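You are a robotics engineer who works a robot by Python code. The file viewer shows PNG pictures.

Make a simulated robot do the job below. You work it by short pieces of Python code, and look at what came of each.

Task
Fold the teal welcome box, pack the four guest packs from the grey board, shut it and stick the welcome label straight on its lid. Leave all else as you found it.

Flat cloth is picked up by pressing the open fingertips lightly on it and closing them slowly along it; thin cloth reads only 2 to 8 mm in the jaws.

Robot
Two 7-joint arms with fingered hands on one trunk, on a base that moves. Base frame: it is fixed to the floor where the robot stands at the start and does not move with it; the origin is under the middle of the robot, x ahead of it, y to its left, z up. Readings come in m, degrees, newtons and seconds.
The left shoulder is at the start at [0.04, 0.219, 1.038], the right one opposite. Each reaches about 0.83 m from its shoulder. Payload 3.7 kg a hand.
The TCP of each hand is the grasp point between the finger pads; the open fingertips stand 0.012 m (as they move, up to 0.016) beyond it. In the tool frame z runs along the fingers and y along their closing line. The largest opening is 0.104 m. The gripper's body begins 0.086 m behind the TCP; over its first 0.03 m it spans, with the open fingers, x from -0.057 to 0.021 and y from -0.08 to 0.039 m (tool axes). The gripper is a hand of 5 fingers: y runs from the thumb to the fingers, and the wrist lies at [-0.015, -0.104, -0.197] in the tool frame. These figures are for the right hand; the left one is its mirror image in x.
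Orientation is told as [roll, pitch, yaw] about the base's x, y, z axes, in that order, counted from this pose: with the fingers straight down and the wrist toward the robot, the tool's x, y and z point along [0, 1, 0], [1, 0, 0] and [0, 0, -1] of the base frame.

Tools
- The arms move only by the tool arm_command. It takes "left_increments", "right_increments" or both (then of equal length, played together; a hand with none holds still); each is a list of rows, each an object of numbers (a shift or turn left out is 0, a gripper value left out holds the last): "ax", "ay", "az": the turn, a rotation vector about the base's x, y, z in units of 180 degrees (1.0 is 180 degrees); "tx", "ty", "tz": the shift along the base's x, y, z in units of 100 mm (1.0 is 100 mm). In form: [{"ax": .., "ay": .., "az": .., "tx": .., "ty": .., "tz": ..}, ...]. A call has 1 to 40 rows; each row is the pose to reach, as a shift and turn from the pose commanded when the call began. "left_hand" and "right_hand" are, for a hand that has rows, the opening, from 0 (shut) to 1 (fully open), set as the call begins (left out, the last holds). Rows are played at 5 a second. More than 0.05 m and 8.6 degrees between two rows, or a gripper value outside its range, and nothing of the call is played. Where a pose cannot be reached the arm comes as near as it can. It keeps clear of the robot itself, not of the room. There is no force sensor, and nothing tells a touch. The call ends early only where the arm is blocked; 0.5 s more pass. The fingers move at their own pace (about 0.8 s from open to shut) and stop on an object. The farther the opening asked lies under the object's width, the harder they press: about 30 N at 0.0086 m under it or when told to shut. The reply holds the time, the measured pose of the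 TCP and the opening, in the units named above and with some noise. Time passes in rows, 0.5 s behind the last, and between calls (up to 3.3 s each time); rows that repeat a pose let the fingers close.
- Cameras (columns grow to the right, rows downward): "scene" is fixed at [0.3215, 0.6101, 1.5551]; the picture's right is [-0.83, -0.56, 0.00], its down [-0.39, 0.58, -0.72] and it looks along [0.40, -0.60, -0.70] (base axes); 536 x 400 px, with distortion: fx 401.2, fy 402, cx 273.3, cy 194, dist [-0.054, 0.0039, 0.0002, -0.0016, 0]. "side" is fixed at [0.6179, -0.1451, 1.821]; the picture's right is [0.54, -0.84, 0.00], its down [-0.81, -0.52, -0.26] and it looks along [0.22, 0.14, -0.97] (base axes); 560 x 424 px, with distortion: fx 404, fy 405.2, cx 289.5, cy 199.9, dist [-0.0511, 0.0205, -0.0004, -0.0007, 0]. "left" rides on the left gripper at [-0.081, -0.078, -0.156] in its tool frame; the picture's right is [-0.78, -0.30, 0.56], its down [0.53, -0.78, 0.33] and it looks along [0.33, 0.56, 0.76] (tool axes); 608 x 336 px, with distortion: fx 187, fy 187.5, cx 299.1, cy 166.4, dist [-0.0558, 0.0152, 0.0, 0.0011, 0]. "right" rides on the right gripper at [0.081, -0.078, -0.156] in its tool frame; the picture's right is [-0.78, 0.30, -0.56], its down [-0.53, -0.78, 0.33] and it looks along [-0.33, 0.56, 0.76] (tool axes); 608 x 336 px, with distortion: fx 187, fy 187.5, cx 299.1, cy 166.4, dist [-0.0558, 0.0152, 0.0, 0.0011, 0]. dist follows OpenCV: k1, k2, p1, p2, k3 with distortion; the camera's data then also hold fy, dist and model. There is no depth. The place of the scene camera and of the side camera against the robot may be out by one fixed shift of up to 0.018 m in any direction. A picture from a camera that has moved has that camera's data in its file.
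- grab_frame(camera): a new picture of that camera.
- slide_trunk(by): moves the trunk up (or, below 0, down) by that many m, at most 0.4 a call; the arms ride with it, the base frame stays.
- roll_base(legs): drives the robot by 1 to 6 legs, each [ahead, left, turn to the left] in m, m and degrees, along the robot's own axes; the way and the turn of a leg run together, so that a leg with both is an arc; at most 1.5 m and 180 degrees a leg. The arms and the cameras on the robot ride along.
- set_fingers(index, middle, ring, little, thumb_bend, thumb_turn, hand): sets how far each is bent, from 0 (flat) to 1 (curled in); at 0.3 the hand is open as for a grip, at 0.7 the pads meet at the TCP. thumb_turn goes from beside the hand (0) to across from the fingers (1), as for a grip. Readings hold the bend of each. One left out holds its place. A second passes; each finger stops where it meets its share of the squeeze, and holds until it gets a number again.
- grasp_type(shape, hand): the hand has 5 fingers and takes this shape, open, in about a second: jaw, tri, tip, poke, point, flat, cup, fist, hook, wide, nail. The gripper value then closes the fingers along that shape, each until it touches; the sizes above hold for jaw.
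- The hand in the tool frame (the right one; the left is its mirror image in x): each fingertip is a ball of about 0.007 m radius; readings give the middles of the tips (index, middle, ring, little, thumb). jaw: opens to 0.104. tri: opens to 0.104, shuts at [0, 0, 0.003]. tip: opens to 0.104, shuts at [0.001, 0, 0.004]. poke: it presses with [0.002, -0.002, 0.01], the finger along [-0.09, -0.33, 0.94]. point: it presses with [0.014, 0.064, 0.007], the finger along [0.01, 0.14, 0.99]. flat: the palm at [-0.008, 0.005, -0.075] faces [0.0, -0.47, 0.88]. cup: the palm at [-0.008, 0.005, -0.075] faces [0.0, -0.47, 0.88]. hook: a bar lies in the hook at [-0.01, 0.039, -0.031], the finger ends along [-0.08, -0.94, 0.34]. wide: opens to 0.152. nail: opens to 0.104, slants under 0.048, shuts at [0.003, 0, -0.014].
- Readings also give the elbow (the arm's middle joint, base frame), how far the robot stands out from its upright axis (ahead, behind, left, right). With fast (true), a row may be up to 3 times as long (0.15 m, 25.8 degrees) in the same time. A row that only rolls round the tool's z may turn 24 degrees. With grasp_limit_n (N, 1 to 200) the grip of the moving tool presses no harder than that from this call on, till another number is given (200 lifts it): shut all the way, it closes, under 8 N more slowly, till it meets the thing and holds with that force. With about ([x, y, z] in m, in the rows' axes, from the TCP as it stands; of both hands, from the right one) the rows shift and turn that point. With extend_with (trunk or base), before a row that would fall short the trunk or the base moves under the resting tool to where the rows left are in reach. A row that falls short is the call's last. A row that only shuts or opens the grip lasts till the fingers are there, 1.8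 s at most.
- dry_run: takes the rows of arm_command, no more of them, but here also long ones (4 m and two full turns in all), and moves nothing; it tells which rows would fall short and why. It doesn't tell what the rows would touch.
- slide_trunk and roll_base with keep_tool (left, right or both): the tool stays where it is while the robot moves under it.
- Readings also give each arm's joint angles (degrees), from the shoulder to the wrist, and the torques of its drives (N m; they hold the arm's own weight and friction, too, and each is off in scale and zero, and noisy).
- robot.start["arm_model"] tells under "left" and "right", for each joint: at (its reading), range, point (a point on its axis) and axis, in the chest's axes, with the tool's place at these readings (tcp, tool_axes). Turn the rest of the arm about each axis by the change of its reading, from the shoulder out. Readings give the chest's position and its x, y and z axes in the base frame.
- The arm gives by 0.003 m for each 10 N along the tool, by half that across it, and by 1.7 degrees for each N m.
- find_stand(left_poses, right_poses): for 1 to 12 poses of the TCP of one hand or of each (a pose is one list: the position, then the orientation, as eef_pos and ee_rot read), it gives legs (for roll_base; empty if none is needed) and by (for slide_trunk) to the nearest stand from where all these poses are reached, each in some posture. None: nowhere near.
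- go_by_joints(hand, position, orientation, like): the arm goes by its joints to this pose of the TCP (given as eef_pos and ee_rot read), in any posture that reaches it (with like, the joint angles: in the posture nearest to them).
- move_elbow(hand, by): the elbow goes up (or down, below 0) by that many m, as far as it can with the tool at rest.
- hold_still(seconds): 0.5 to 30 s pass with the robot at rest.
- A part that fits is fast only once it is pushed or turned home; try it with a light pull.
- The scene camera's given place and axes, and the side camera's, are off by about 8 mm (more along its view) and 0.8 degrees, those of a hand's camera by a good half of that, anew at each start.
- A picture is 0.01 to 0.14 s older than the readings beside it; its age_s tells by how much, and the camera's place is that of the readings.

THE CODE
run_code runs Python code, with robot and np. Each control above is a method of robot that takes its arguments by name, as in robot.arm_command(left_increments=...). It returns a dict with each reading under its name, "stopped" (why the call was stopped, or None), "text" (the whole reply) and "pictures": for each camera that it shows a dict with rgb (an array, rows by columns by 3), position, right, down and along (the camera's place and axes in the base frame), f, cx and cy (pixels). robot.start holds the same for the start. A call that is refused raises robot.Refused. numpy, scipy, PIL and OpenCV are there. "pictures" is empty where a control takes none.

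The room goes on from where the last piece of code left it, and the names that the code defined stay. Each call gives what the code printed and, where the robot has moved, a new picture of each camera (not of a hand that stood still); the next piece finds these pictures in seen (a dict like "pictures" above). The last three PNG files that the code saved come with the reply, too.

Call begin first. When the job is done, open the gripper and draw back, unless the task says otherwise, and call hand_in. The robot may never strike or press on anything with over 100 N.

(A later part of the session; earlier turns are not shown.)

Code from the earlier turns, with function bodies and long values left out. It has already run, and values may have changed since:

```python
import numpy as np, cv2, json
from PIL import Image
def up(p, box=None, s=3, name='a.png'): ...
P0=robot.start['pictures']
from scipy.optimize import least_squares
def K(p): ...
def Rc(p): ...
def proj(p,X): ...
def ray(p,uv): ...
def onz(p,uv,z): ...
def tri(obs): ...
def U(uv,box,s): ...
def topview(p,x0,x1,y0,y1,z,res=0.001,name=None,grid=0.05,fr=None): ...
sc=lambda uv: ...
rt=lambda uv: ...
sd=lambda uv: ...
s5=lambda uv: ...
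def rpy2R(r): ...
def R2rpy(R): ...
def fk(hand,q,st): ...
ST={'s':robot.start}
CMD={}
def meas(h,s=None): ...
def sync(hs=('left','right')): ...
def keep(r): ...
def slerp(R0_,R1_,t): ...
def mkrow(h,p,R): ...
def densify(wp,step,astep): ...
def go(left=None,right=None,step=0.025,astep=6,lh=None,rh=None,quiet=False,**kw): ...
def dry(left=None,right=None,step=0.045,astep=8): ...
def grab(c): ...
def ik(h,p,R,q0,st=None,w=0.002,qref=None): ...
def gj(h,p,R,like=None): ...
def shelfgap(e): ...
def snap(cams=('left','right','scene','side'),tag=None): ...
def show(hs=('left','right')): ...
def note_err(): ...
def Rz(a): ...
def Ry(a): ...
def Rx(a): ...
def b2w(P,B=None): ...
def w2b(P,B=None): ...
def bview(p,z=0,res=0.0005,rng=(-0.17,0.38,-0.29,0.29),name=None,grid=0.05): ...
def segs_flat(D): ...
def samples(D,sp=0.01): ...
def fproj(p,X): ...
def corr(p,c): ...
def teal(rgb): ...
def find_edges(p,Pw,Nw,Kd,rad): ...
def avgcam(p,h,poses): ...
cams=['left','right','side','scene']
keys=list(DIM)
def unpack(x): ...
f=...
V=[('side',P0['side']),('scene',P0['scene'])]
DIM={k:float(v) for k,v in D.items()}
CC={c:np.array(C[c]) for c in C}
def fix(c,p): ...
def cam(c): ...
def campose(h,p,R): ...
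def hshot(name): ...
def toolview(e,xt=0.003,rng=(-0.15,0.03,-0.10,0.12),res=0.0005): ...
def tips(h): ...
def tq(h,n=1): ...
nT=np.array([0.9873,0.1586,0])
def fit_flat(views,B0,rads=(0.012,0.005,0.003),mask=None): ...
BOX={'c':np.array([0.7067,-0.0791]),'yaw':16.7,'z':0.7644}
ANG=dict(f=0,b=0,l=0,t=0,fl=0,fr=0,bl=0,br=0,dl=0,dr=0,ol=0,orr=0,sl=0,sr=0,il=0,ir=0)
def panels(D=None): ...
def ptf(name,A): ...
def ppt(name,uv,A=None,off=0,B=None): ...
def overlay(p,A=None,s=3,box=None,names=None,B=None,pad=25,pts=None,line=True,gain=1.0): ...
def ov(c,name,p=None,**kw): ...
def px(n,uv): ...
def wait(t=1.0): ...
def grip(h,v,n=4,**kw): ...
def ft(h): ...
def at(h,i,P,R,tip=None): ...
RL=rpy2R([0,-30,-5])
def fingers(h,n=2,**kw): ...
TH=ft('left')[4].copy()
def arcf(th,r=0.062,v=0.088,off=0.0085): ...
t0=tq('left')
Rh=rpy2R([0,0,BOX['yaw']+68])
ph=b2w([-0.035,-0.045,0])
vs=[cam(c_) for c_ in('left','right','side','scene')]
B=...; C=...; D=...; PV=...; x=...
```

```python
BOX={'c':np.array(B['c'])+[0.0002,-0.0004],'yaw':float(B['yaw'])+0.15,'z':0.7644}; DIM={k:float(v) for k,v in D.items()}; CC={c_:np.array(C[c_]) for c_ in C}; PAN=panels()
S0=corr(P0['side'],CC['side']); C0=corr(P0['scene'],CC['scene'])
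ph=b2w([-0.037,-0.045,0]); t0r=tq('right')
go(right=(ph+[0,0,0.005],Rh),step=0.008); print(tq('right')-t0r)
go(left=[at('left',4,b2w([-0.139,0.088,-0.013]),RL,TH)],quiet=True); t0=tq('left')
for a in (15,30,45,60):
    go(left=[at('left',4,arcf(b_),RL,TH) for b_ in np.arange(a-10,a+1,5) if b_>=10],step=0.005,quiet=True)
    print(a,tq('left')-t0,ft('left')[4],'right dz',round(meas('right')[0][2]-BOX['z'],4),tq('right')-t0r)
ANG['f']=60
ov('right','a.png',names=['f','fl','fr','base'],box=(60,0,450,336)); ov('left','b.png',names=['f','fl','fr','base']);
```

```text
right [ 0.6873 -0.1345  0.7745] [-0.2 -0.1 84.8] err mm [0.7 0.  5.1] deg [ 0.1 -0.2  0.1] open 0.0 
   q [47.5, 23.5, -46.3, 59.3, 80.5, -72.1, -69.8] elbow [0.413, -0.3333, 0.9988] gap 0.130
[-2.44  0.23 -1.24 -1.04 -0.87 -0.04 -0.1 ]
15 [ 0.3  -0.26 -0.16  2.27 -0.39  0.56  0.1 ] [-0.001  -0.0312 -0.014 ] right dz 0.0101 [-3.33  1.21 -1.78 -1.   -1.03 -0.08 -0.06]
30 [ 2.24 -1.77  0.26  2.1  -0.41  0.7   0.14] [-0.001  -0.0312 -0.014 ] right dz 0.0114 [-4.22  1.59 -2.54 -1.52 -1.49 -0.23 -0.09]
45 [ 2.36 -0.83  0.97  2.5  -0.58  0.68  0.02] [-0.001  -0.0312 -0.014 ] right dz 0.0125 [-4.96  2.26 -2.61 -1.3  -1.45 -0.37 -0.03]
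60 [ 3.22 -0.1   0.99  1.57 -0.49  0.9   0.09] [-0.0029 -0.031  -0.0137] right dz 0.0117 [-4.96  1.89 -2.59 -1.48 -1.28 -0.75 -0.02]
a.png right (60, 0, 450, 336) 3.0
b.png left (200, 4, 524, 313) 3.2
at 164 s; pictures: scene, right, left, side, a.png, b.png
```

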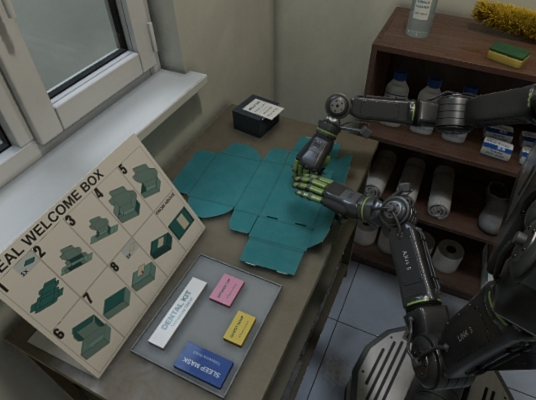

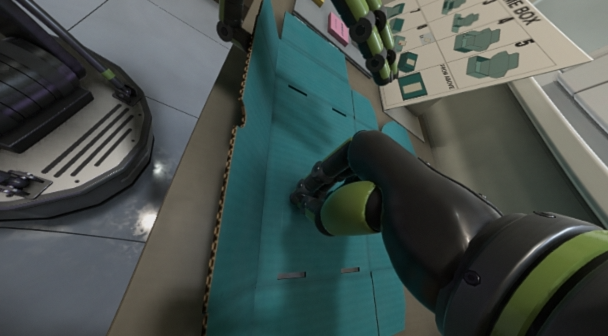

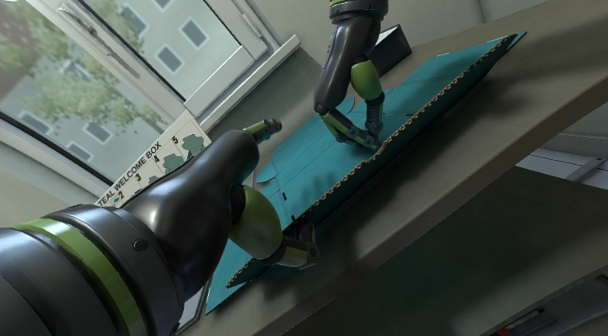

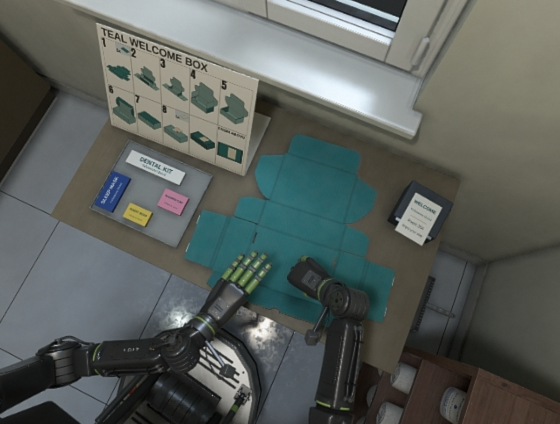

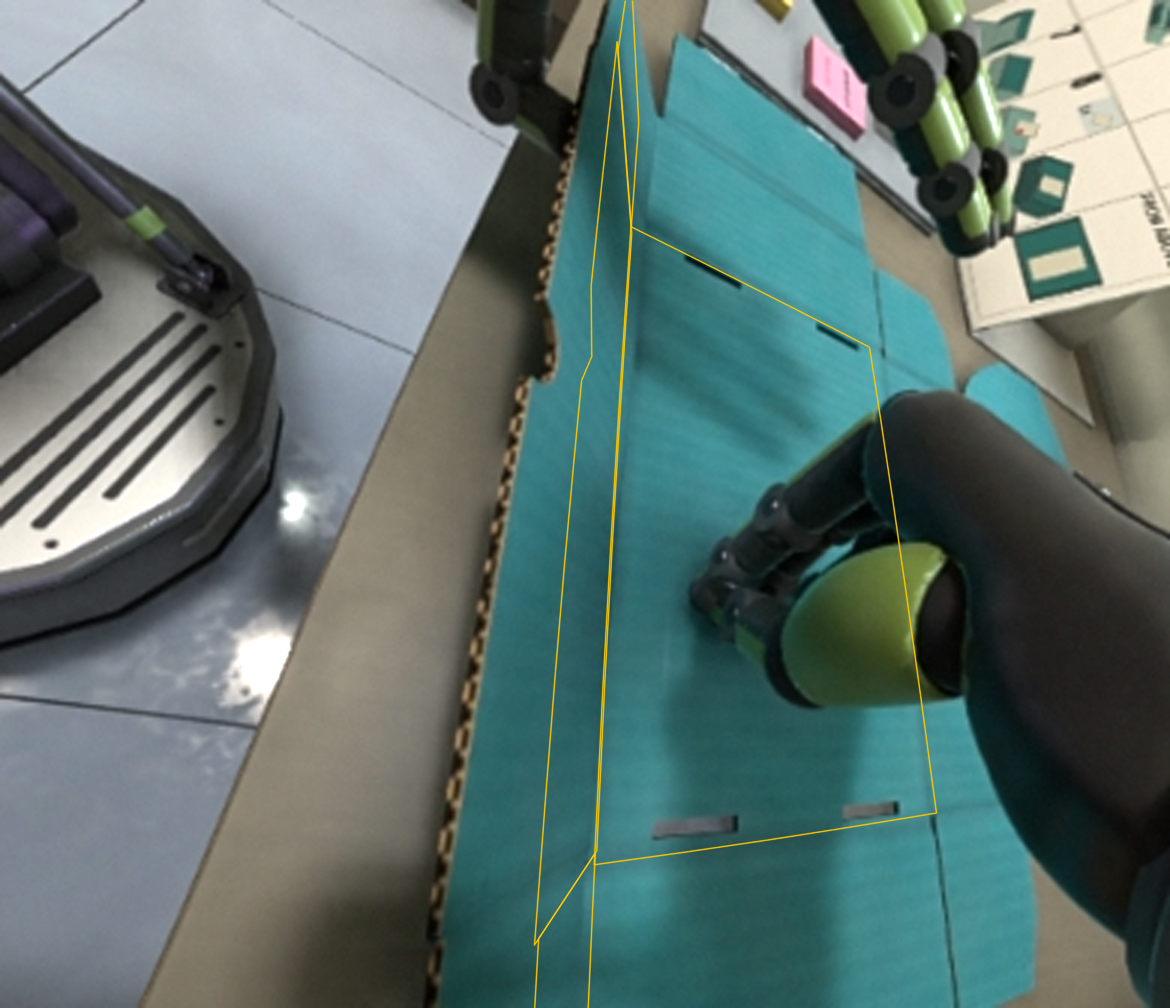

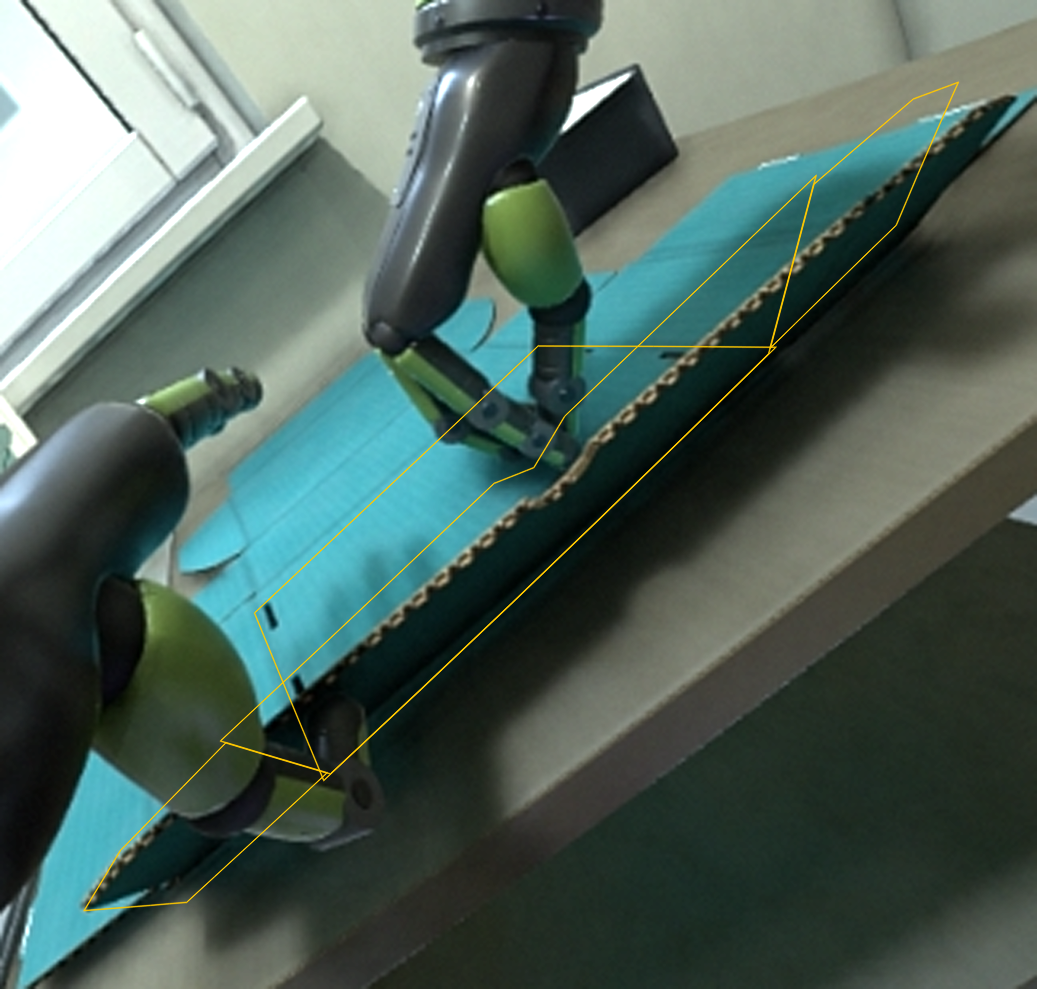

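```python
ov('side','c.png')
go(left=[at('left',4,arcf(b_),RL,TH) for b_ in (50,40,30,20,12)]+[at('left',4,b2w([-0.165,0.088,0.003]),RL,TH)],step=0.006,quiet=True)
vs=[cam(c_) for c_ in('side','scene')]
BOX=fit_flat(vs,BOX,mask=lambda P:P[:,0]>-0.075)
ANG['f']=10
ov('right','a.png',names=['f','fl','fr','base'],box=(60,0,450,336)); ov('left','b.png',names=['f','fl','fr','base']);
```

```text
c.png side (159, 110, 418, 349) 4.2
fit [ 0.7113 -0.0812 15.732 ] [169, 153] rms 0.23
a.png right (60, 0, 450, 336) 3.0
b.png left (197, 9, 490, 284) 3.6
at 168 s; pictures: scene, left, side, c.png, a.png, b.png
```

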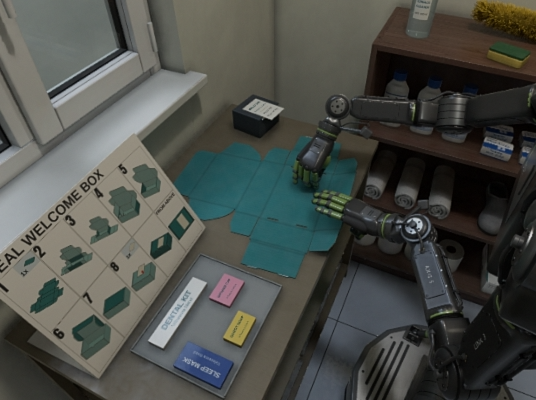

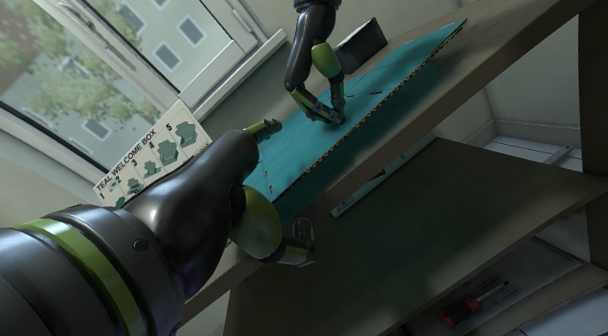

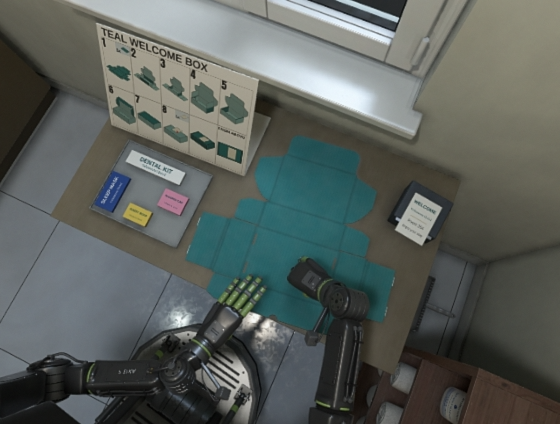

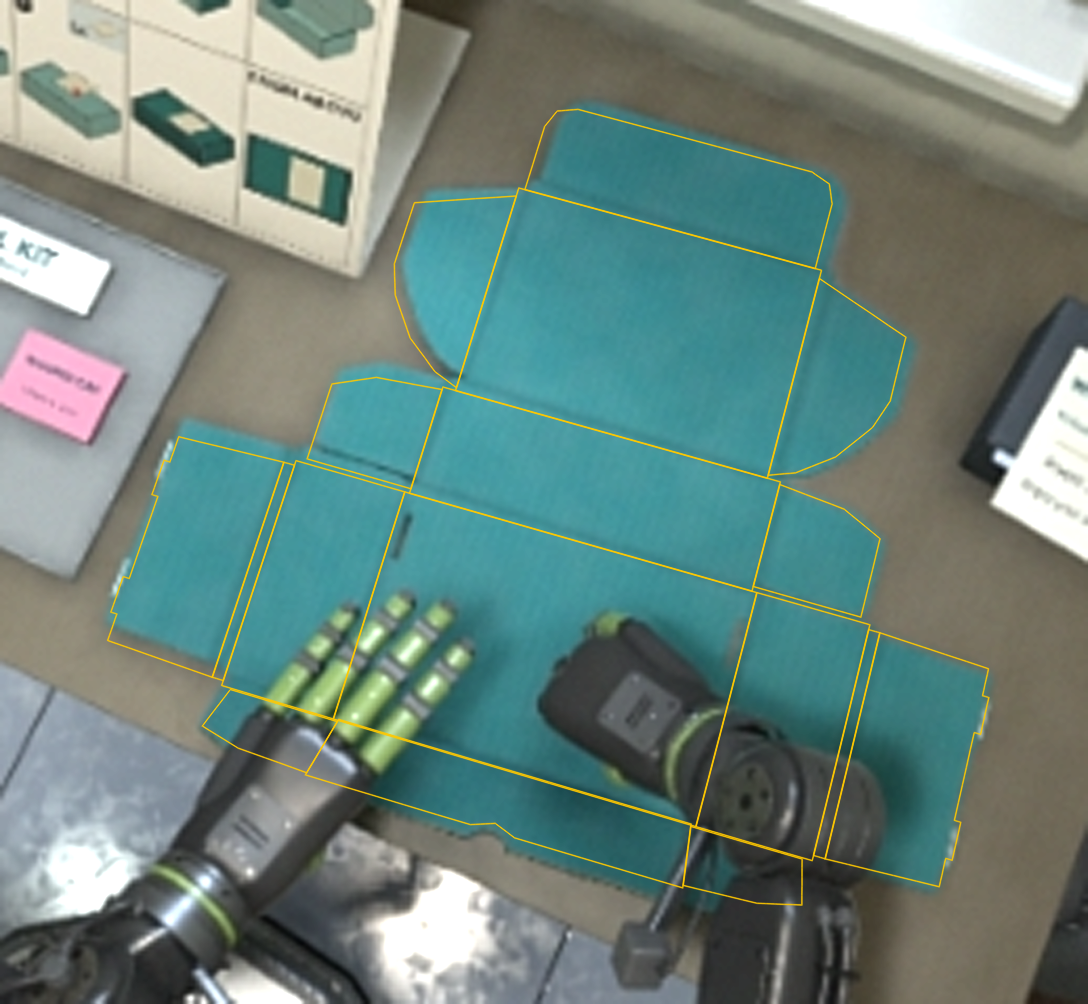

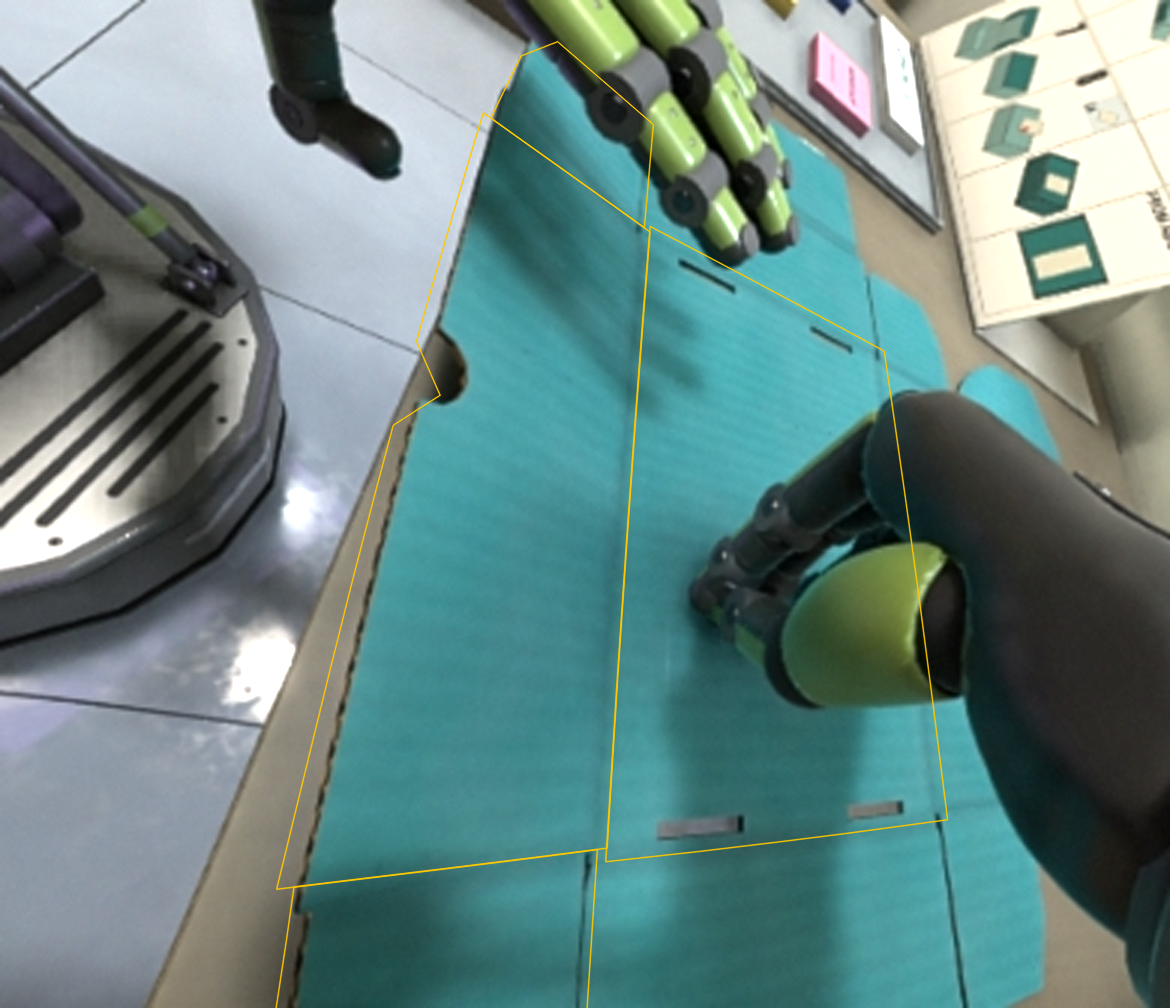

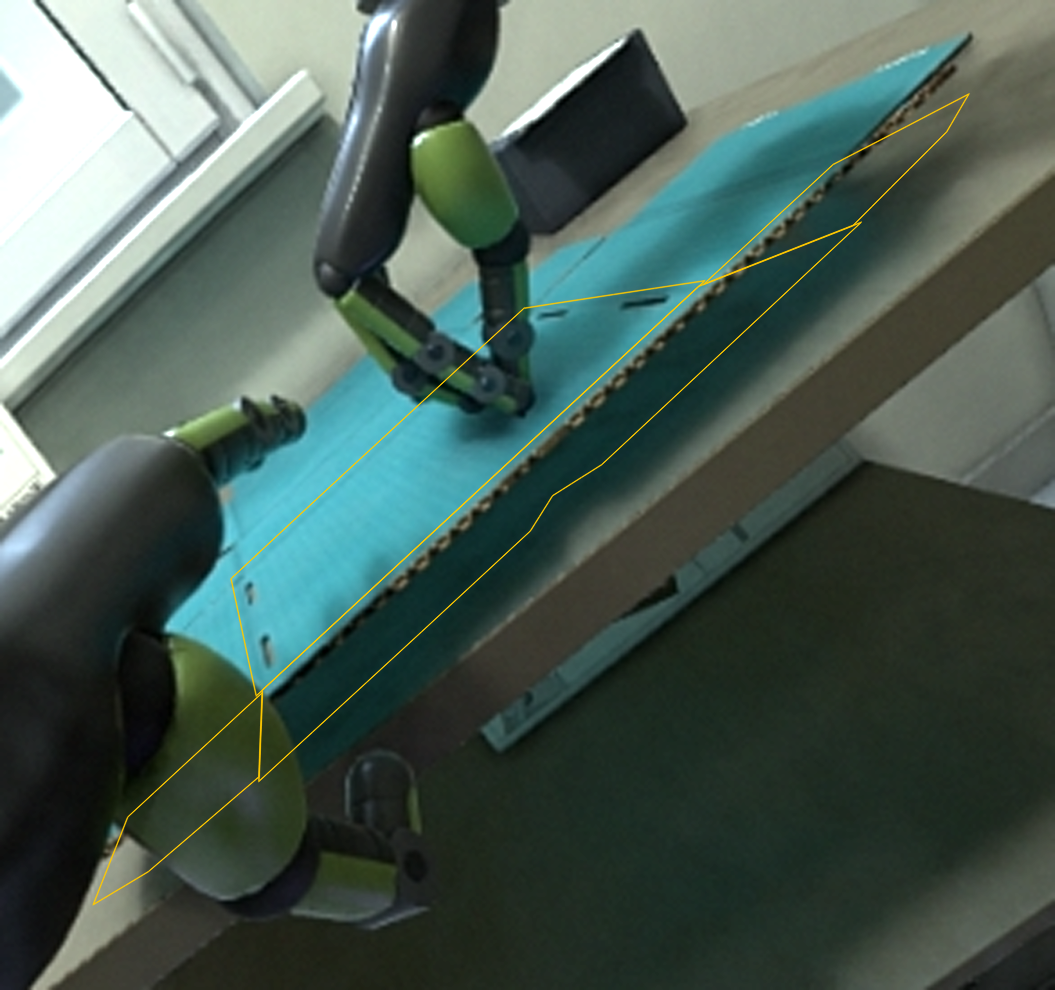

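```python
def chain(base,tip,L,out,k=0.7):
    d=tip-base; D_=np.linalg.norm(d); e1=d/D_; e2=out-e1*(out@e1); e2/=np.linalg.norm(e2)
    def pts(q):
        an=np.array([0,-q,-q-k*q]); P=np.vstack([[0,0],np.cumsum(np.c_[np.cos(an),np.sin(an)]*np.array(L)[:,None],0)]); return P
    qs=np.linspace(0,2.0,80); ds=np.array([np.linalg.norm(pts(q)[-1]) for q in qs]); q=qs[np.argmin(abs(ds-D_))]
    P=pts(q); a=-np.arctan2(P[-1,1],P[-1,0]); P=P@np.array([[np.cos(a),np.sin(a)],[-np.sin(a),np.cos(a)]]); P*=D_/P[-1,0] if D_>ds[0] else 1
    J=base+P[:,:1]*e1+P[:,1:]*e2; J[-1]=tip; return J
MCP=np.array([[0.010,0.030,-0.074],[-0.011,0.033,-0.073],[-0.030,0.028,-0.076],[-0.047,0.018,-0.081]])
FL=[(0.045,0.028,0.014),(0.050,0.031,0.015),(0.047,0.029,0.014),(0.037,0.024,0.014)]
def handmodel(h,T,nail=()):
    T=np.array(T,float).copy(); sg=1 if h=='right' else -1; T[:,0]*=sg; S=[]; names=[]
    def cap(a,b,r0,r1,n):
        m=max(2,int(np.linalg.norm(b-a)/0.005)+1)
        for t in np.linspace(0,1,m): S.append(np.r_[a+(b-a)*t,r0+(r1-r0)*t]); names.append(n)
    for i,n in enumerate(['idx','mid','rng','lit']):
        d=T[i]-MCP[i]; out=np.cross(d,[1.,0,0]); J=chain(MCP[i],T[i],FL[i],out)
        if i in nail: J[2]=T[i]+[0,0.016,-0.003]; J[1]=T[i]+[0,0.0315,-0.0255]
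        cap(J[0],J[1],0.009,0.0085,n+'1'); cap(J[1],J[2],0.0085,0.0075,n+'2'); cap(J[2],J[3],0.0075,0.007,n+'T')
    tb=np.array([0.008,-0.027,-0.095]); J=chain(tb,T[4],(0.048,0.035,0.020),np.array([0.3,-1,0.3]),1.0)
    if 4 in nail: J[2]=T[4]+[0,-0.022,-0.0015]; J[1]=T[4]+[0,-0.017,-0.037]
    cap(J[0],J[1],0.015,0.012,'th1'); cap(J[1],J[2],0.009,0.008,'th2'); cap(J[2],J[3],0.008,0.007,'thT')
    for x0,x1,m in zip(np.linspace(0.010,-0.046,5),np.linspace(0.0,-0.03,5),np.linspace(0,1,5)):
        cap(np.array([x0,0.029-0.012*m*m,-0.079-0.004*m*m]),np.array([x1,-0.035,-0.113]),0.011,0.021,'palm')
    cap(np.array([-0.015,-0.052,-0.128]),np.array([-0.015,-0.075,-0.158]),0.031,0.034,'cuff')
    cap(np.array([-0.035,-0.104,-0.197]),np.array([0.005,-0.104,-0.197]),0.045,0.045,'wrist')
    cap(np.array([0.085,-0.084,-0.165]),np.array([0.085,-0.085,-0.166]),0.022,0.022,'cam')
    cap(np.array([0.085,-0.084,-0.165]),np.array([0.0,-0.085,-0.172]),0.007,0.007,'cam')
    S=np.array(S); S[:,0]*=sg; return S,np.array(names)
def placed(M,pose): S,n=M; return np.c_[pose[0]+S[:,:3]@pose[1].T,S[:,3]],n
def polydist(Q,poly):
    poly=np.array(poly); a=poly; b=np.roll(poly,-1,0); q=Q[:,None,:2]; ab=b-a
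    t=np.clip(((q-a)*ab).sum(-1)/(ab*ab).sum(-1),0,1); d=np.linalg.norm(q-a-t[...,None]*ab,axis=-1).min(1)
    y=Q[:,1:2]; cross=((a[:,1]>y)!=(b[:,1]>y))&(Q[:,0:1]<(b[:,0]-a[:,0])*(y-a[:,1])/(b[:,1]-a[:,1]+1e-12)+a[:,0])
    d[cross.sum(1)%2==1]=0; return np.hypot(d,Q[:,2]+0.001)-0.001
def obb(Q,c,yaw,half):
    q=np.abs((Q-np.array(c))@Rz(yaw))-np.array(half); return np.linalg.norm(np.maximum(q,0),axis=1)+np.minimum(q.max(1),0)
ZT=0.7622
pb=np.array([0.843,0.157,ZT]); ptop=np.array([0.99,0.184,1.022]); vT=np.array([-0.1586,0.9873,0])
def posterdist(Q):
    e2=ptop-pb; e2-=vT*(e2@vT); L=np.linalg.norm(e2); e2/=L; q=(Q-pb)@np.array([vT,e2,np.cross(vT,e2)]).T
    return polydist(q,[(0,0),(0.42,0),(0.42,L),(0,L)])-0.003
OBS={'table':lambda Q:obb(Q,np.r_[(nT*0.547+vT*-0.529)[:2]+(nT*0.27+vT*0.49)[:2],ZT-0.012],9.1,[0.27,0.49,0.012]),
     'poster':posterdist,'tray':lambda Q:obb(Q,[0.672,0.343,ZT],9.1,[0.107,0.133,0.008]),
     'holder':lambda Q:obb(Q,[1.0,-0.287,ZT+0.04],0,[0.055,0.058,0.043]),
     'shelf':lambda Q:obb(Q,np.array([0.712,-0.487,0.53])+Rz(10)@[-0.4,-0.15,0],10,[0.4,0.15,0.53]),
     'sill':lambda Q:obb(Q,np.array([1.083,-0.177,0.965])+Rz(9.1)@[0.1,0.6,0],9.1,[0.1,0.6,0.02])}
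def clear(H,A=None,other=None,thr=0.004,B=None,skip=()):
    S,n=H; A=A or ANG; out={}
    def add(d,o):
        d=d-S[:,3]
        for k in np.unique(n[d<thr]): out[k+':'+o]=round(float(d[n==k].min()*1000),1)
    Qb=w2b(S[:,:3],B)
    for nm in PAN:
        if nm in skip: continue
        R,t=ptf(nm,A); add(polydist((Qb-t)@R,PAN[nm][3]),nm)
    for o,fn in OBS.items():
        if o not in skip: add(fn(S[:,:3]),o)
    if other is not None:
        S2,n2=other; D_=np.linalg.norm(S[:,None,:3]-S2[None,:,:3],axis=-1)-S2[None,:,3]-S[:,3:]; i,j=np.unravel_index(D_.argmin(),D_.shape)
        if D_[i,j]<0.03: out['HAND '+n[i]+':'+n2[j]]=round(float(D_[i,j]*1000),1)
    return out
import matplotlib; matplotlib.use('Agg'); import matplotlib.pyplot as plt
def draw(Hs,A=None,name='a.png',B=None):
    A=A or ANG; fig,ax=plt.subplots(1,3,figsize=(16,6))
    for a_,(i,j,si) in zip(ax,[(1,0,-1),(0,2,1),(1,2,-1)]):
        for nm in PAN:
            W=w2b(ppt(nm,PAN[nm][3],A,0,B),B); a_.fill(si*W[:,i],W[:,j],fc=(0,.6,.6,.15),ec='teal')
        for (S,n),col in zip(Hs,['r','b','g','m']):
            Q=w2b(S[:,:3],B)
            for q,r in zip(Q,S[:,3]): a_.add_patch(plt.Circle((si*q[i],q[j]),r,color=col,alpha=0.08,lw=0))
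        a_.set_aspect('equal'); a_.grid(True); a_.autoscale()
    plt.tight_layout(); plt.savefig(name,dpi=80); plt.close()
def fit_ang(names,obs,pose=False,A=None):
    # obs: ((pic,uv),panel,point or (p0,p1))
    A=dict(A or ANG); B=dict(BOX)
    def mk(x):
        for k,v in zip(names,x): A[k]=float(v)
        if pose: B['c']=x[-3:-1]; B['yaw']=x[-1]
    def f(x):
        mk(x); r=[]
        for (p,uv),nm,q in obs:
            q=np.array(q,float)
            if q.ndim==1: r+=list(fproj(p,ppt(nm,q,A,-0.0005,B))[0]-uv)
            else:
                w=fproj(p,ppt(nm,np.linspace(q[0],q[1],21),A,-0.0005,B)); i=min(19,np.argmin(np.linalg.norm((w[1:]+w[:-1])/2-uv,axis=1))); d=w[i+1]-w[i]; d/=np.linalg.norm(d); e=uv-w[i]; r.append(d[0]*e[1]-d[1]*e[0])
        return np.r_[r,[(x[i]-ANG[k])*0.002 for i,k in enumerate(names)]]
    s=least_squares(f,np.r_[[A[k] for k in names],(np.r_[BOX['c'],BOX['yaw']] if pose else [])],x_scale='jac'); mk(s.x)
    print({k:round(A[k],1) for k in names},(B if pose else ''),'res',s.fun[:len(s.fun)-len(names)].round(1)); return A,B
uf=DIM['a']+DIM['hf']
fit_ang(['f'],[(px('b',(560,445)),'f',((-uf,-0.11),(-uf,0.11))),(px('a',(297,912)),'f',(-uf,-DIM['bw']))])
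ANG['f']=24
HL=placed(handmodel('left',ft('left'),nail=(4,)),CMD['left']); HR=placed(handmodel('right',ft('right')),meas('right'))
print(clear(HL,other=HR),clear(HR)); draw([HL,HR])
```

```text
Traceback (most recent call last):
  File "code32", line 63, in <module>
    import matplotlib; matplotlib.use('Agg'); import matplotlib.pyplot as plt
    ^^^^^^^^^^^^^^^^^
ModuleNotFoundError: No module named 'matplotlib'
at 168 s; pictures: none, as the robot has not moved
```

```python
def draw(Hs,A=None,name='a.png',B=None,sc=1100):
    A=A or ANG; ims=[]
    for (i,j,si,r0,r1) in [(1,0,-1,(-0.32,0.32),(-0.25,0.37)),(0,2,1,(-0.27,0.37),(-0.03,0.31)),(1,2,-1,(-0.32,0.32),(-0.03,0.25))]:
        im=np.full((int((r1[1]-r1[0])*sc),int(0.64*sc),3),255,np.uint8)
        tf=lambda Q:np.c_[(si*Q[:,i]-r0[0])*sc,(r1[1]-Q[:,j])*sc].round().astype(np.int32)
        for g in np.arange(-0.4,0.4,0.05):
            q=tf(np.full((1,3),g))[0]; cv2.line(im,(int(q[0]),0),(int(q[0]),2000),(225,225,225)); cv2.line(im,(0,int(q[1])),(2000,int(q[1])),(225,225,225))
        for (S,n),col in zip(Hs,[(255,60,60),(60,60,255),(255,160,0),(200,0,200)]):
            o=im.copy()
            for q,r in zip(tf(w2b(S[:,:3],B)),S[:,3]): cv2.circle(o,(int(q[0]),int(q[1])),int(r*sc),col,-1)
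            im=cv2.addWeighted(im,0.6,o,0.4,0)
        for nm in PAN: cv2.polylines(im,[tf(w2b(ppt(nm,PAN[nm][3],A,0,B),B))],True,(0,120,120),1,cv2.LINE_AA)
        ims.append(im)
    r=np.vstack(ims[1:]); H=min(r.shape[0],ims[0].shape[0]); Image.fromarray(np.hstack([ims[0][:H],r[:H]])).save(name)
def fit_ang(names,obs,pose=False,A=None):
    A=dict(A or ANG); B=dict(BOX); A0=dict(A)
    def mk(x):
        for k,v in zip(names,x): A[k]=float(v)
        if pose: B['c']=np.array(x[-3:-1]); B['yaw']=float(x[-1])
    def f(x):
        mk(x); r=[]
        for (p,uv),nm,q in obs:
            q=np.array(q,float)
            if q.ndim==1: r+=list(fproj(p,ppt(nm,q,A,-0.0005,B))[0]-uv)
            else:
                w=fproj(p,ppt(nm,np.linspace(q[0],q[1],21),A,-0.0005,B)); i=min(19,np.argmin(np.linalg.norm((w[1:]+w[:-1])/2-uv,axis=1))); d=w[i+1]-w[i]; d/=np.linalg.norm(d); e=uv-w[i]; r.append(d[0]*e[1]-d[1]*e[0])
        return np.r_[r,[(x[i]-A0[k])*0.002 for i,k in enumerate(names)]]
    s=least_squares(f,np.r_[[A[k] for k in names],(np.r_[BOX['c'],BOX['yaw']] if pose else [])],x_scale='jac'); mk(s.x)
    print({k:round(A[k],1) for k in names},(B if pose else ''),'res',s.fun[:len(s.fun)-len(names)].round(1)); return A,B
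uf=DIM['a']+DIM['hf']
fit_ang(['f'],[(px('b',(560,445)),'f',((-uf,-0.11),(-uf,0.11))),(px('a',(297,912)),'f',(-uf,-DIM['bw']))])
ANG['f']=24
HL=placed(handmodel('left',ft('left'),nail=(4,)),CMD['left']); HR=placed(handmodel('right',ft('right')),meas('right'))
print(clear(HL,other=HR),clear(HR)); draw([HL,HR])
```

```text
{'f': 20.4}  res [-1.3 -0.3 -3.3]
{} {'idxT:base': 0.1, 'mid2:base': 2.5, 'midT:base': -1.7, 'rngT:base': 3.0, 'thT:base': 2.9, 'idxT:table': 2.3, 'midT:table': 0.5}
at 168 s; pictures: a.png
```

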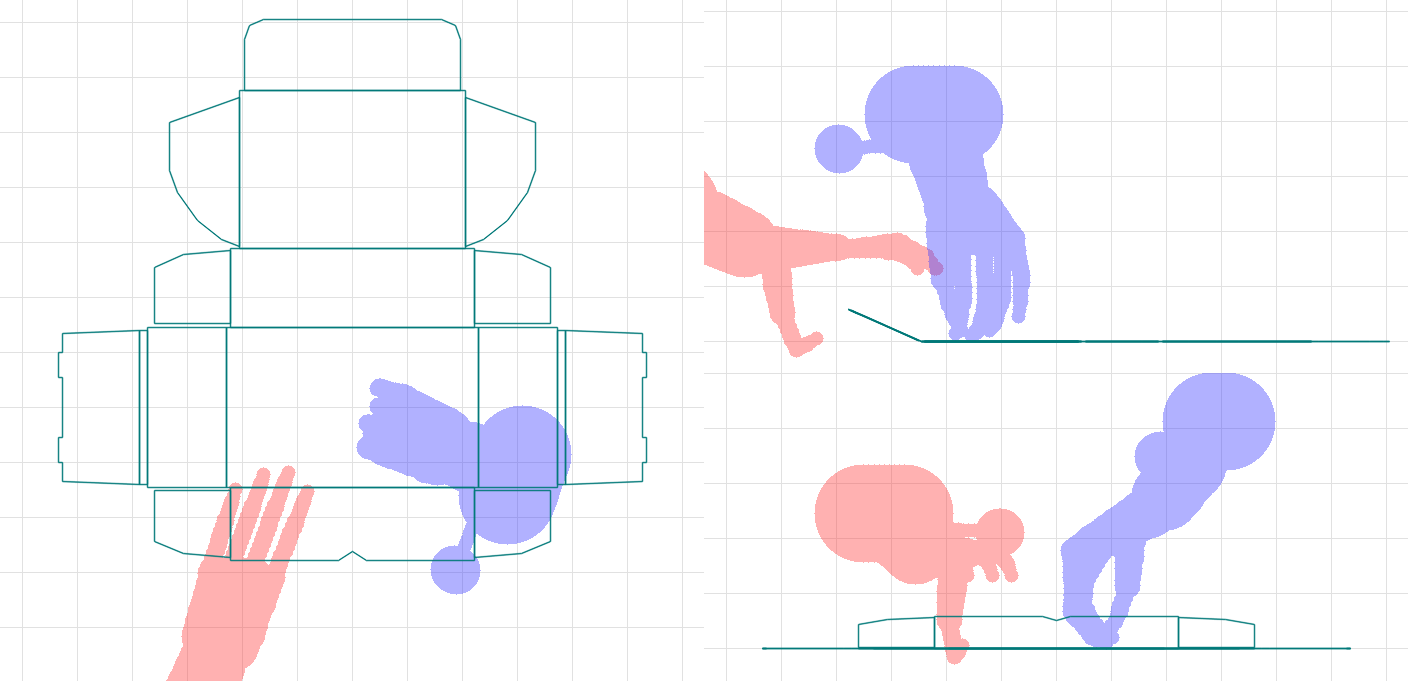

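```python
ANG['f']=21
JAW=np.array([[0.006,0.059,0.003],[-0.011,0.059,0.004],[-0.028,0.06,0],[-0.043,0.057,-0.019],[0,-0.06,0.002]])
MIR=np.array([-1,1,1])
def Rb(yaw,pitch=0,roll=0,B=None): return rpy2R([roll,pitch,(B or BOX)['yaw']+yaw])
hold=(b2w([-0.022,-0.005,0.0105]),Rb(88))
HR=placed(handmodel('right',JAW),hold); ML=handmodel('left',ft('left'),nail=(4,))
print(ik('right',*hold,ST['s']['right_joint angles']))
for th,pt in((21,-40),(45,-40),(70,-40),(90,-35),(112,-30)):
    A=dict(ANG,f=th); ps=at('left',4,arcf(th,v=0.055),Rb(-12,pt),TH); HL=placed(ML,ps)
    print(th,clear(HL,A,HR),{k:v for k,v in clear(HR,A).items() if 'base' not in k and 'table' not in k},ik('left',*ps,ST['s']['left_joint angles'])[::3])
draw([HL,HR],A)
```

```text
(array([ 55.6633,  12.0232, -49.1352,  40.4295,  82.3545, -81.0478, -90.3253]), np.float64(9.573038987363278e-06), np.float64(0.0033286150916661773), array([ 0.4532, -0.2699,  1.0236]))
21 {'thT:f': 0.4, 'thT:table': 2.6, 'HAND idxT:palm': -0.2} {} (array([  5.2443,  -3.5811, -55.768 ,  86.5703, -71.3825, -61.1567,  79.7513]), array([0.227 , 0.1833, 0.8762]))
45 {'thT:f': -0.0, 'HAND idxT:palm': 7.7} {} (array([  5.8742,  -4.0322, -53.9136,  90.214 , -68.5605, -60.9456,  74.3428]), array([0.231 , 0.1812, 0.877 ]))
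70 {'thT:f': -0.4, 'HAND idxT:palm': 21.2} {} (array([  8.0174,  -4.4216, -51.6339,  91.5065, -65.0925, -60.1549,  70.3376]), array([0.2432, 0.1795, 0.8792]))
90 {'thT:f': -0.6, 'HAND idxT:palm': 21.3} {} (array([ 11.0547,  -5.7024, -47.9465,  91.6929, -55.7517, -60.7529,  62.6965]), array([0.2604, 0.1733, 0.8836]))
112 {'thT:f': -0.7, 'HAND thT:idx1': 14.1} {'th1:f': 3.7} (array([ 15.3455,  -6.3821, -44.8542,  89.1245, -46.891 , -61.7379,  57.6717]), array([0.2837, 0.1703, 0.8907]))
at 168 s; pictures: a.png
```

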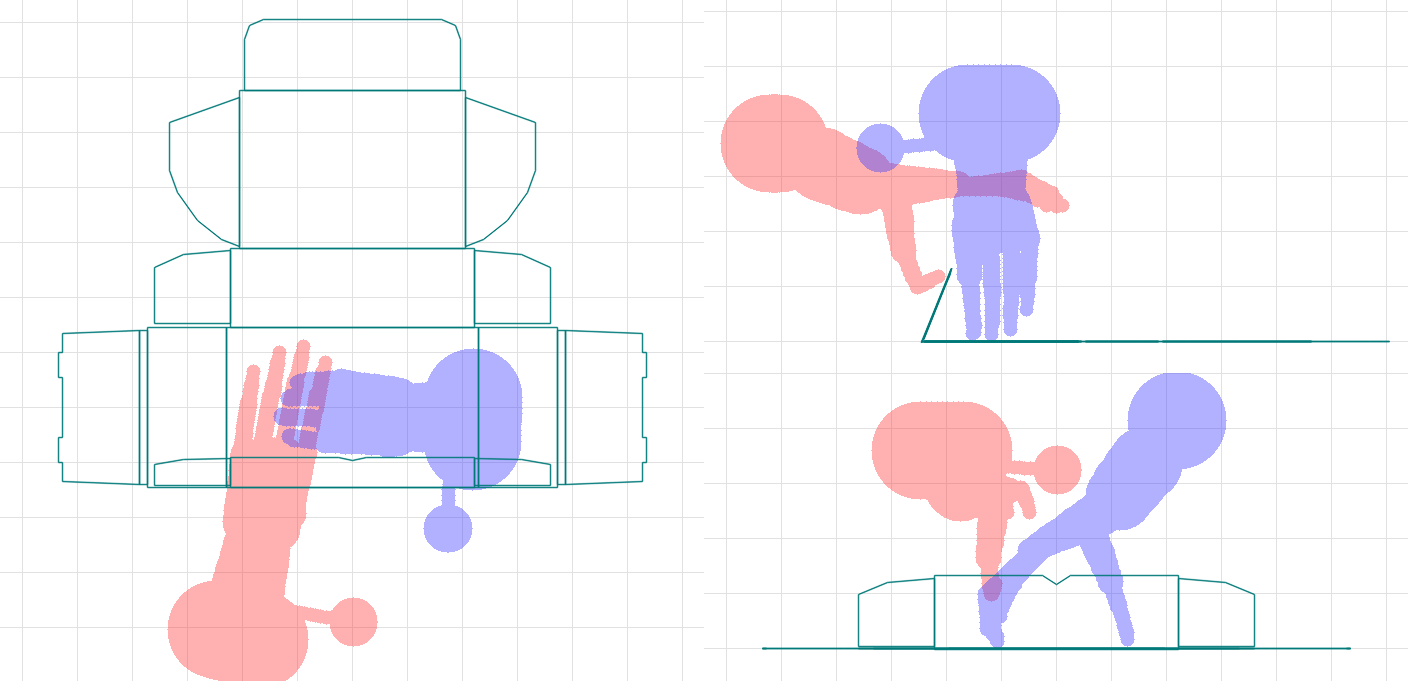

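```python
def lift(h,dz,**kw): return go(**{h:(CMD[h][0]+[0,0,dz],CMD[h][1])},quiet=True,**kw)
def force(h,t0):
    # rough TCP force from the change of the joint torques (force the hand puts on things)
    s=ST['s']; t,R,pts,ax=fk(h,s[h+'_joint angles'],s); J=np.array([np.cross(a,t-p) for a,p in zip(ax,pts)])
    w=np.array([1,1,1,1,3,3,3.]); return np.linalg.lstsq(J*w[:,None],(tq(h)-t0)*w,rcond=None)[0].round(1)
lift('right',0.04)
go(left=at('left',4,b2w([-0.175,0.065,0.012]),Rb(-18,-42),TH))
Rh=Rb(83); ph=b2w([-0.019,-0.013,0])
go(right=(ph+[0,0,0.04],Rh),rh=1.0,quiet=True); grip('right',1.0); 
go(right=(ph+[0,0,0.02],Rh),quiet=True); t0r=tq('right'); print(ft('right'))
for z in(0.006,0.003):
    go(right=(ph+[0,0,z],Rh),step=0.006,quiet=True); print(z,meas('right')[0]-ph,force('right',t0r),ft('right')[[0,1,4]].tolist())
show()
```

```text
left [ 0.5559 -0.0681  0.7863] [  0.  -41.8  -2.4] err mm [-1.6 -2.6  1.7] deg [ 0.   0.2 -0.1] open 0.1056 
   q [-1.5, 0.3, -57.4, 93.6, -76.0, -56.4, 79.3] elbow [0.1909, 0.2068, 0.8714] 
[[ 0.0062  0.0583  0.0034]
 [-0.0113  0.0592  0.004 ]
 [-0.0265  0.0598 -0.0002]
 [-0.0427  0.0541 -0.017 ]
 [ 0.0005 -0.0602  0.0017]]
0.006 [0.0012 0.0019 0.0094] [ 0.4  1.7 -6.3] [[0.0062, 0.0583, 0.0034], [-0.0101, 0.0591, 0.0043], [-0.0001, -0.0601, 0.0022]]
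0.003 [0.0013 0.0015 0.009 ] [ 0.7  1.7 -8.6] [[0.0062, 0.0583, 0.0034], [-0.0098, 0.0601, 0.0023], [-0.0001, -0.0601, 0.0022]]
left [ 0.5573 -0.0673  0.7866] [  0.1 -41.8  -2.4] err mm [-0.2 -1.8  2. ] deg [ 0.1  0.2 -0.1] open 0.1056 
   q [-1.4, 0.2, -57.2, 93.5, -75.7, -56.3, 79.1] elbow [0.1903, 0.2024, 0.8717] 
right [ 0.6979 -0.0973  0.7734] [-0.4 -0.8 98.6] err mm [1.3 1.5 6. ] deg [ 0.9 -0.3 -0.1] open 0.0981 
   q [54.7, 13.1, -47.7, 41.6, 82.2, -78.4, -87.0] elbow [0.4492, -0.2759, 1.0224] gap 0.180
at 174 s; pictures: scene, right, left, side
```

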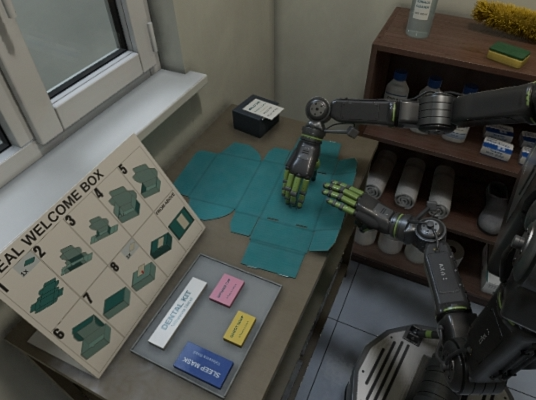

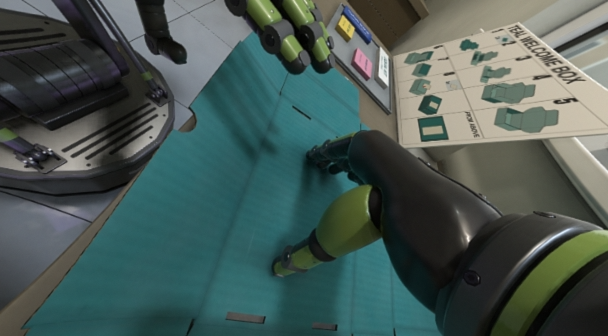

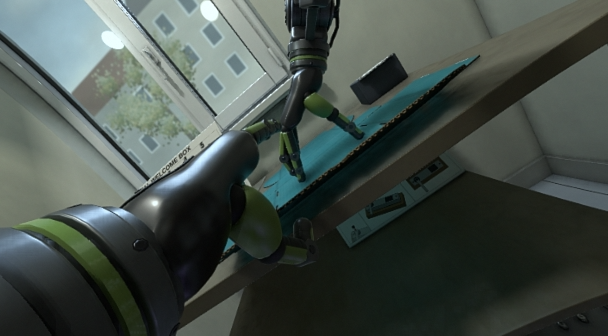

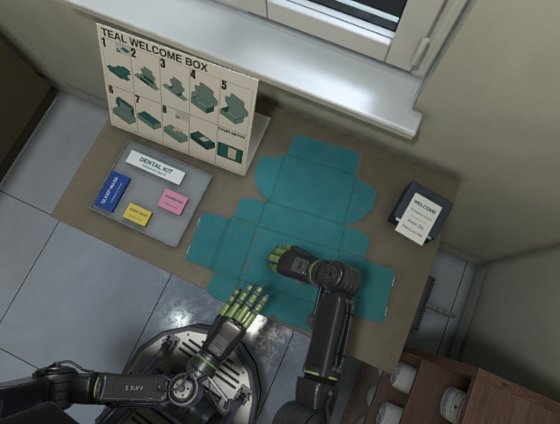

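```python
go(right=(ph+[0,0,0.001],Rh),step=0.006,quiet=True)
def PL(th): return at('left',4,arcf(th,v=0.063),Rb(-18,np.interp(th,[20,70,112],[-42,-42,-32])),TH)
ML=handmodel('left',ft('left'),nail=(4,)); HR=placed(handmodel('right',ft('right')),meas('right'))
for th in(18,30,45,70,90,112): print(th,clear(placed(ML,PL(th)),dict(ANG,f=max(th,21)),HR))
```

```text
18 {'thT:f': 3.6, 'thT:table': 0.6, 'HAND idxT:palm': 14.2}
30 {'thT:f': 0.2, 'HAND idxT:palm': 15.6}
45 {'thT:f': -0.1, 'HAND idxT:palm': 19.3}
70 {'thT:f': -0.4, 'HAND idxT:palm': 29.2}
90 {'thT:f': -0.6, 'HAND idxT:palm': 29.8}
112 {'thT:f': -0.7, 'HAND idxT:palm': 25.4}
at 174 s; pictures: scene, side
```

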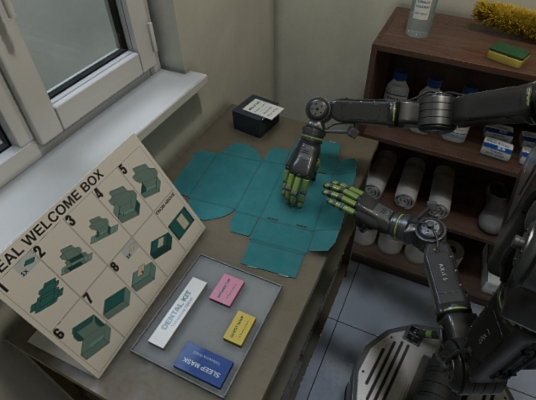

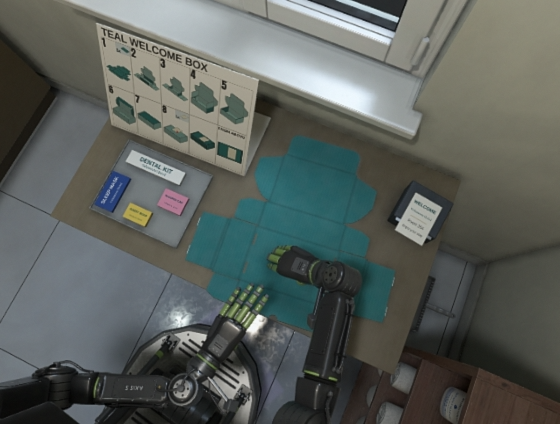

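```python
t0=tq('left')
go(left=[at('left',4,b2w([-0.15,0.063,0.015]),Rb(-18,-42),TH),PL(21)],step=0.008,quiet=True)
for a in (45,70,90):
    go(left=[PL(b_) for b_ in np.arange(a-20,a+1,5)],step=0.006,quiet=True)
    print(a,force('left',t0),ft('left')[4],w2b(tips('left')[4]),'right dz',round(meas('right')[0][2]-BOX['z'],4),force('right',t0r))
ANG['f']=90
ov('right','a.png',names=['f','fl','fr','base'],box=(60,0,450,336)); ov('side','b.png');
```

```text
45 [ 8.2 -2.5  0.7] [-0.0007 -0.0308 -0.0149] [-0.1242  0.0635  0.0363] right dz 0.0088 [  1.4   2.6 -12.2]
70 [10.4 -1.9  1.9] [-0.0022 -0.0326 -0.014 ] [-0.1062  0.0632  0.0516] right dz 0.0084 [  0.   -0.8 -10.4]
90 [13.9 -2.  -0.9] [-0.0017 -0.0311 -0.0144] [-0.0845  0.0617  0.0618] right dz 0.0084 [ -1.3  -3.7 -10. ]
a.png right (60, 0, 450, 336) 3.0
b.png side (160, 110, 419, 346) 4.2
at 182 s; pictures: scene, right, left, side, a.png, b.png
```

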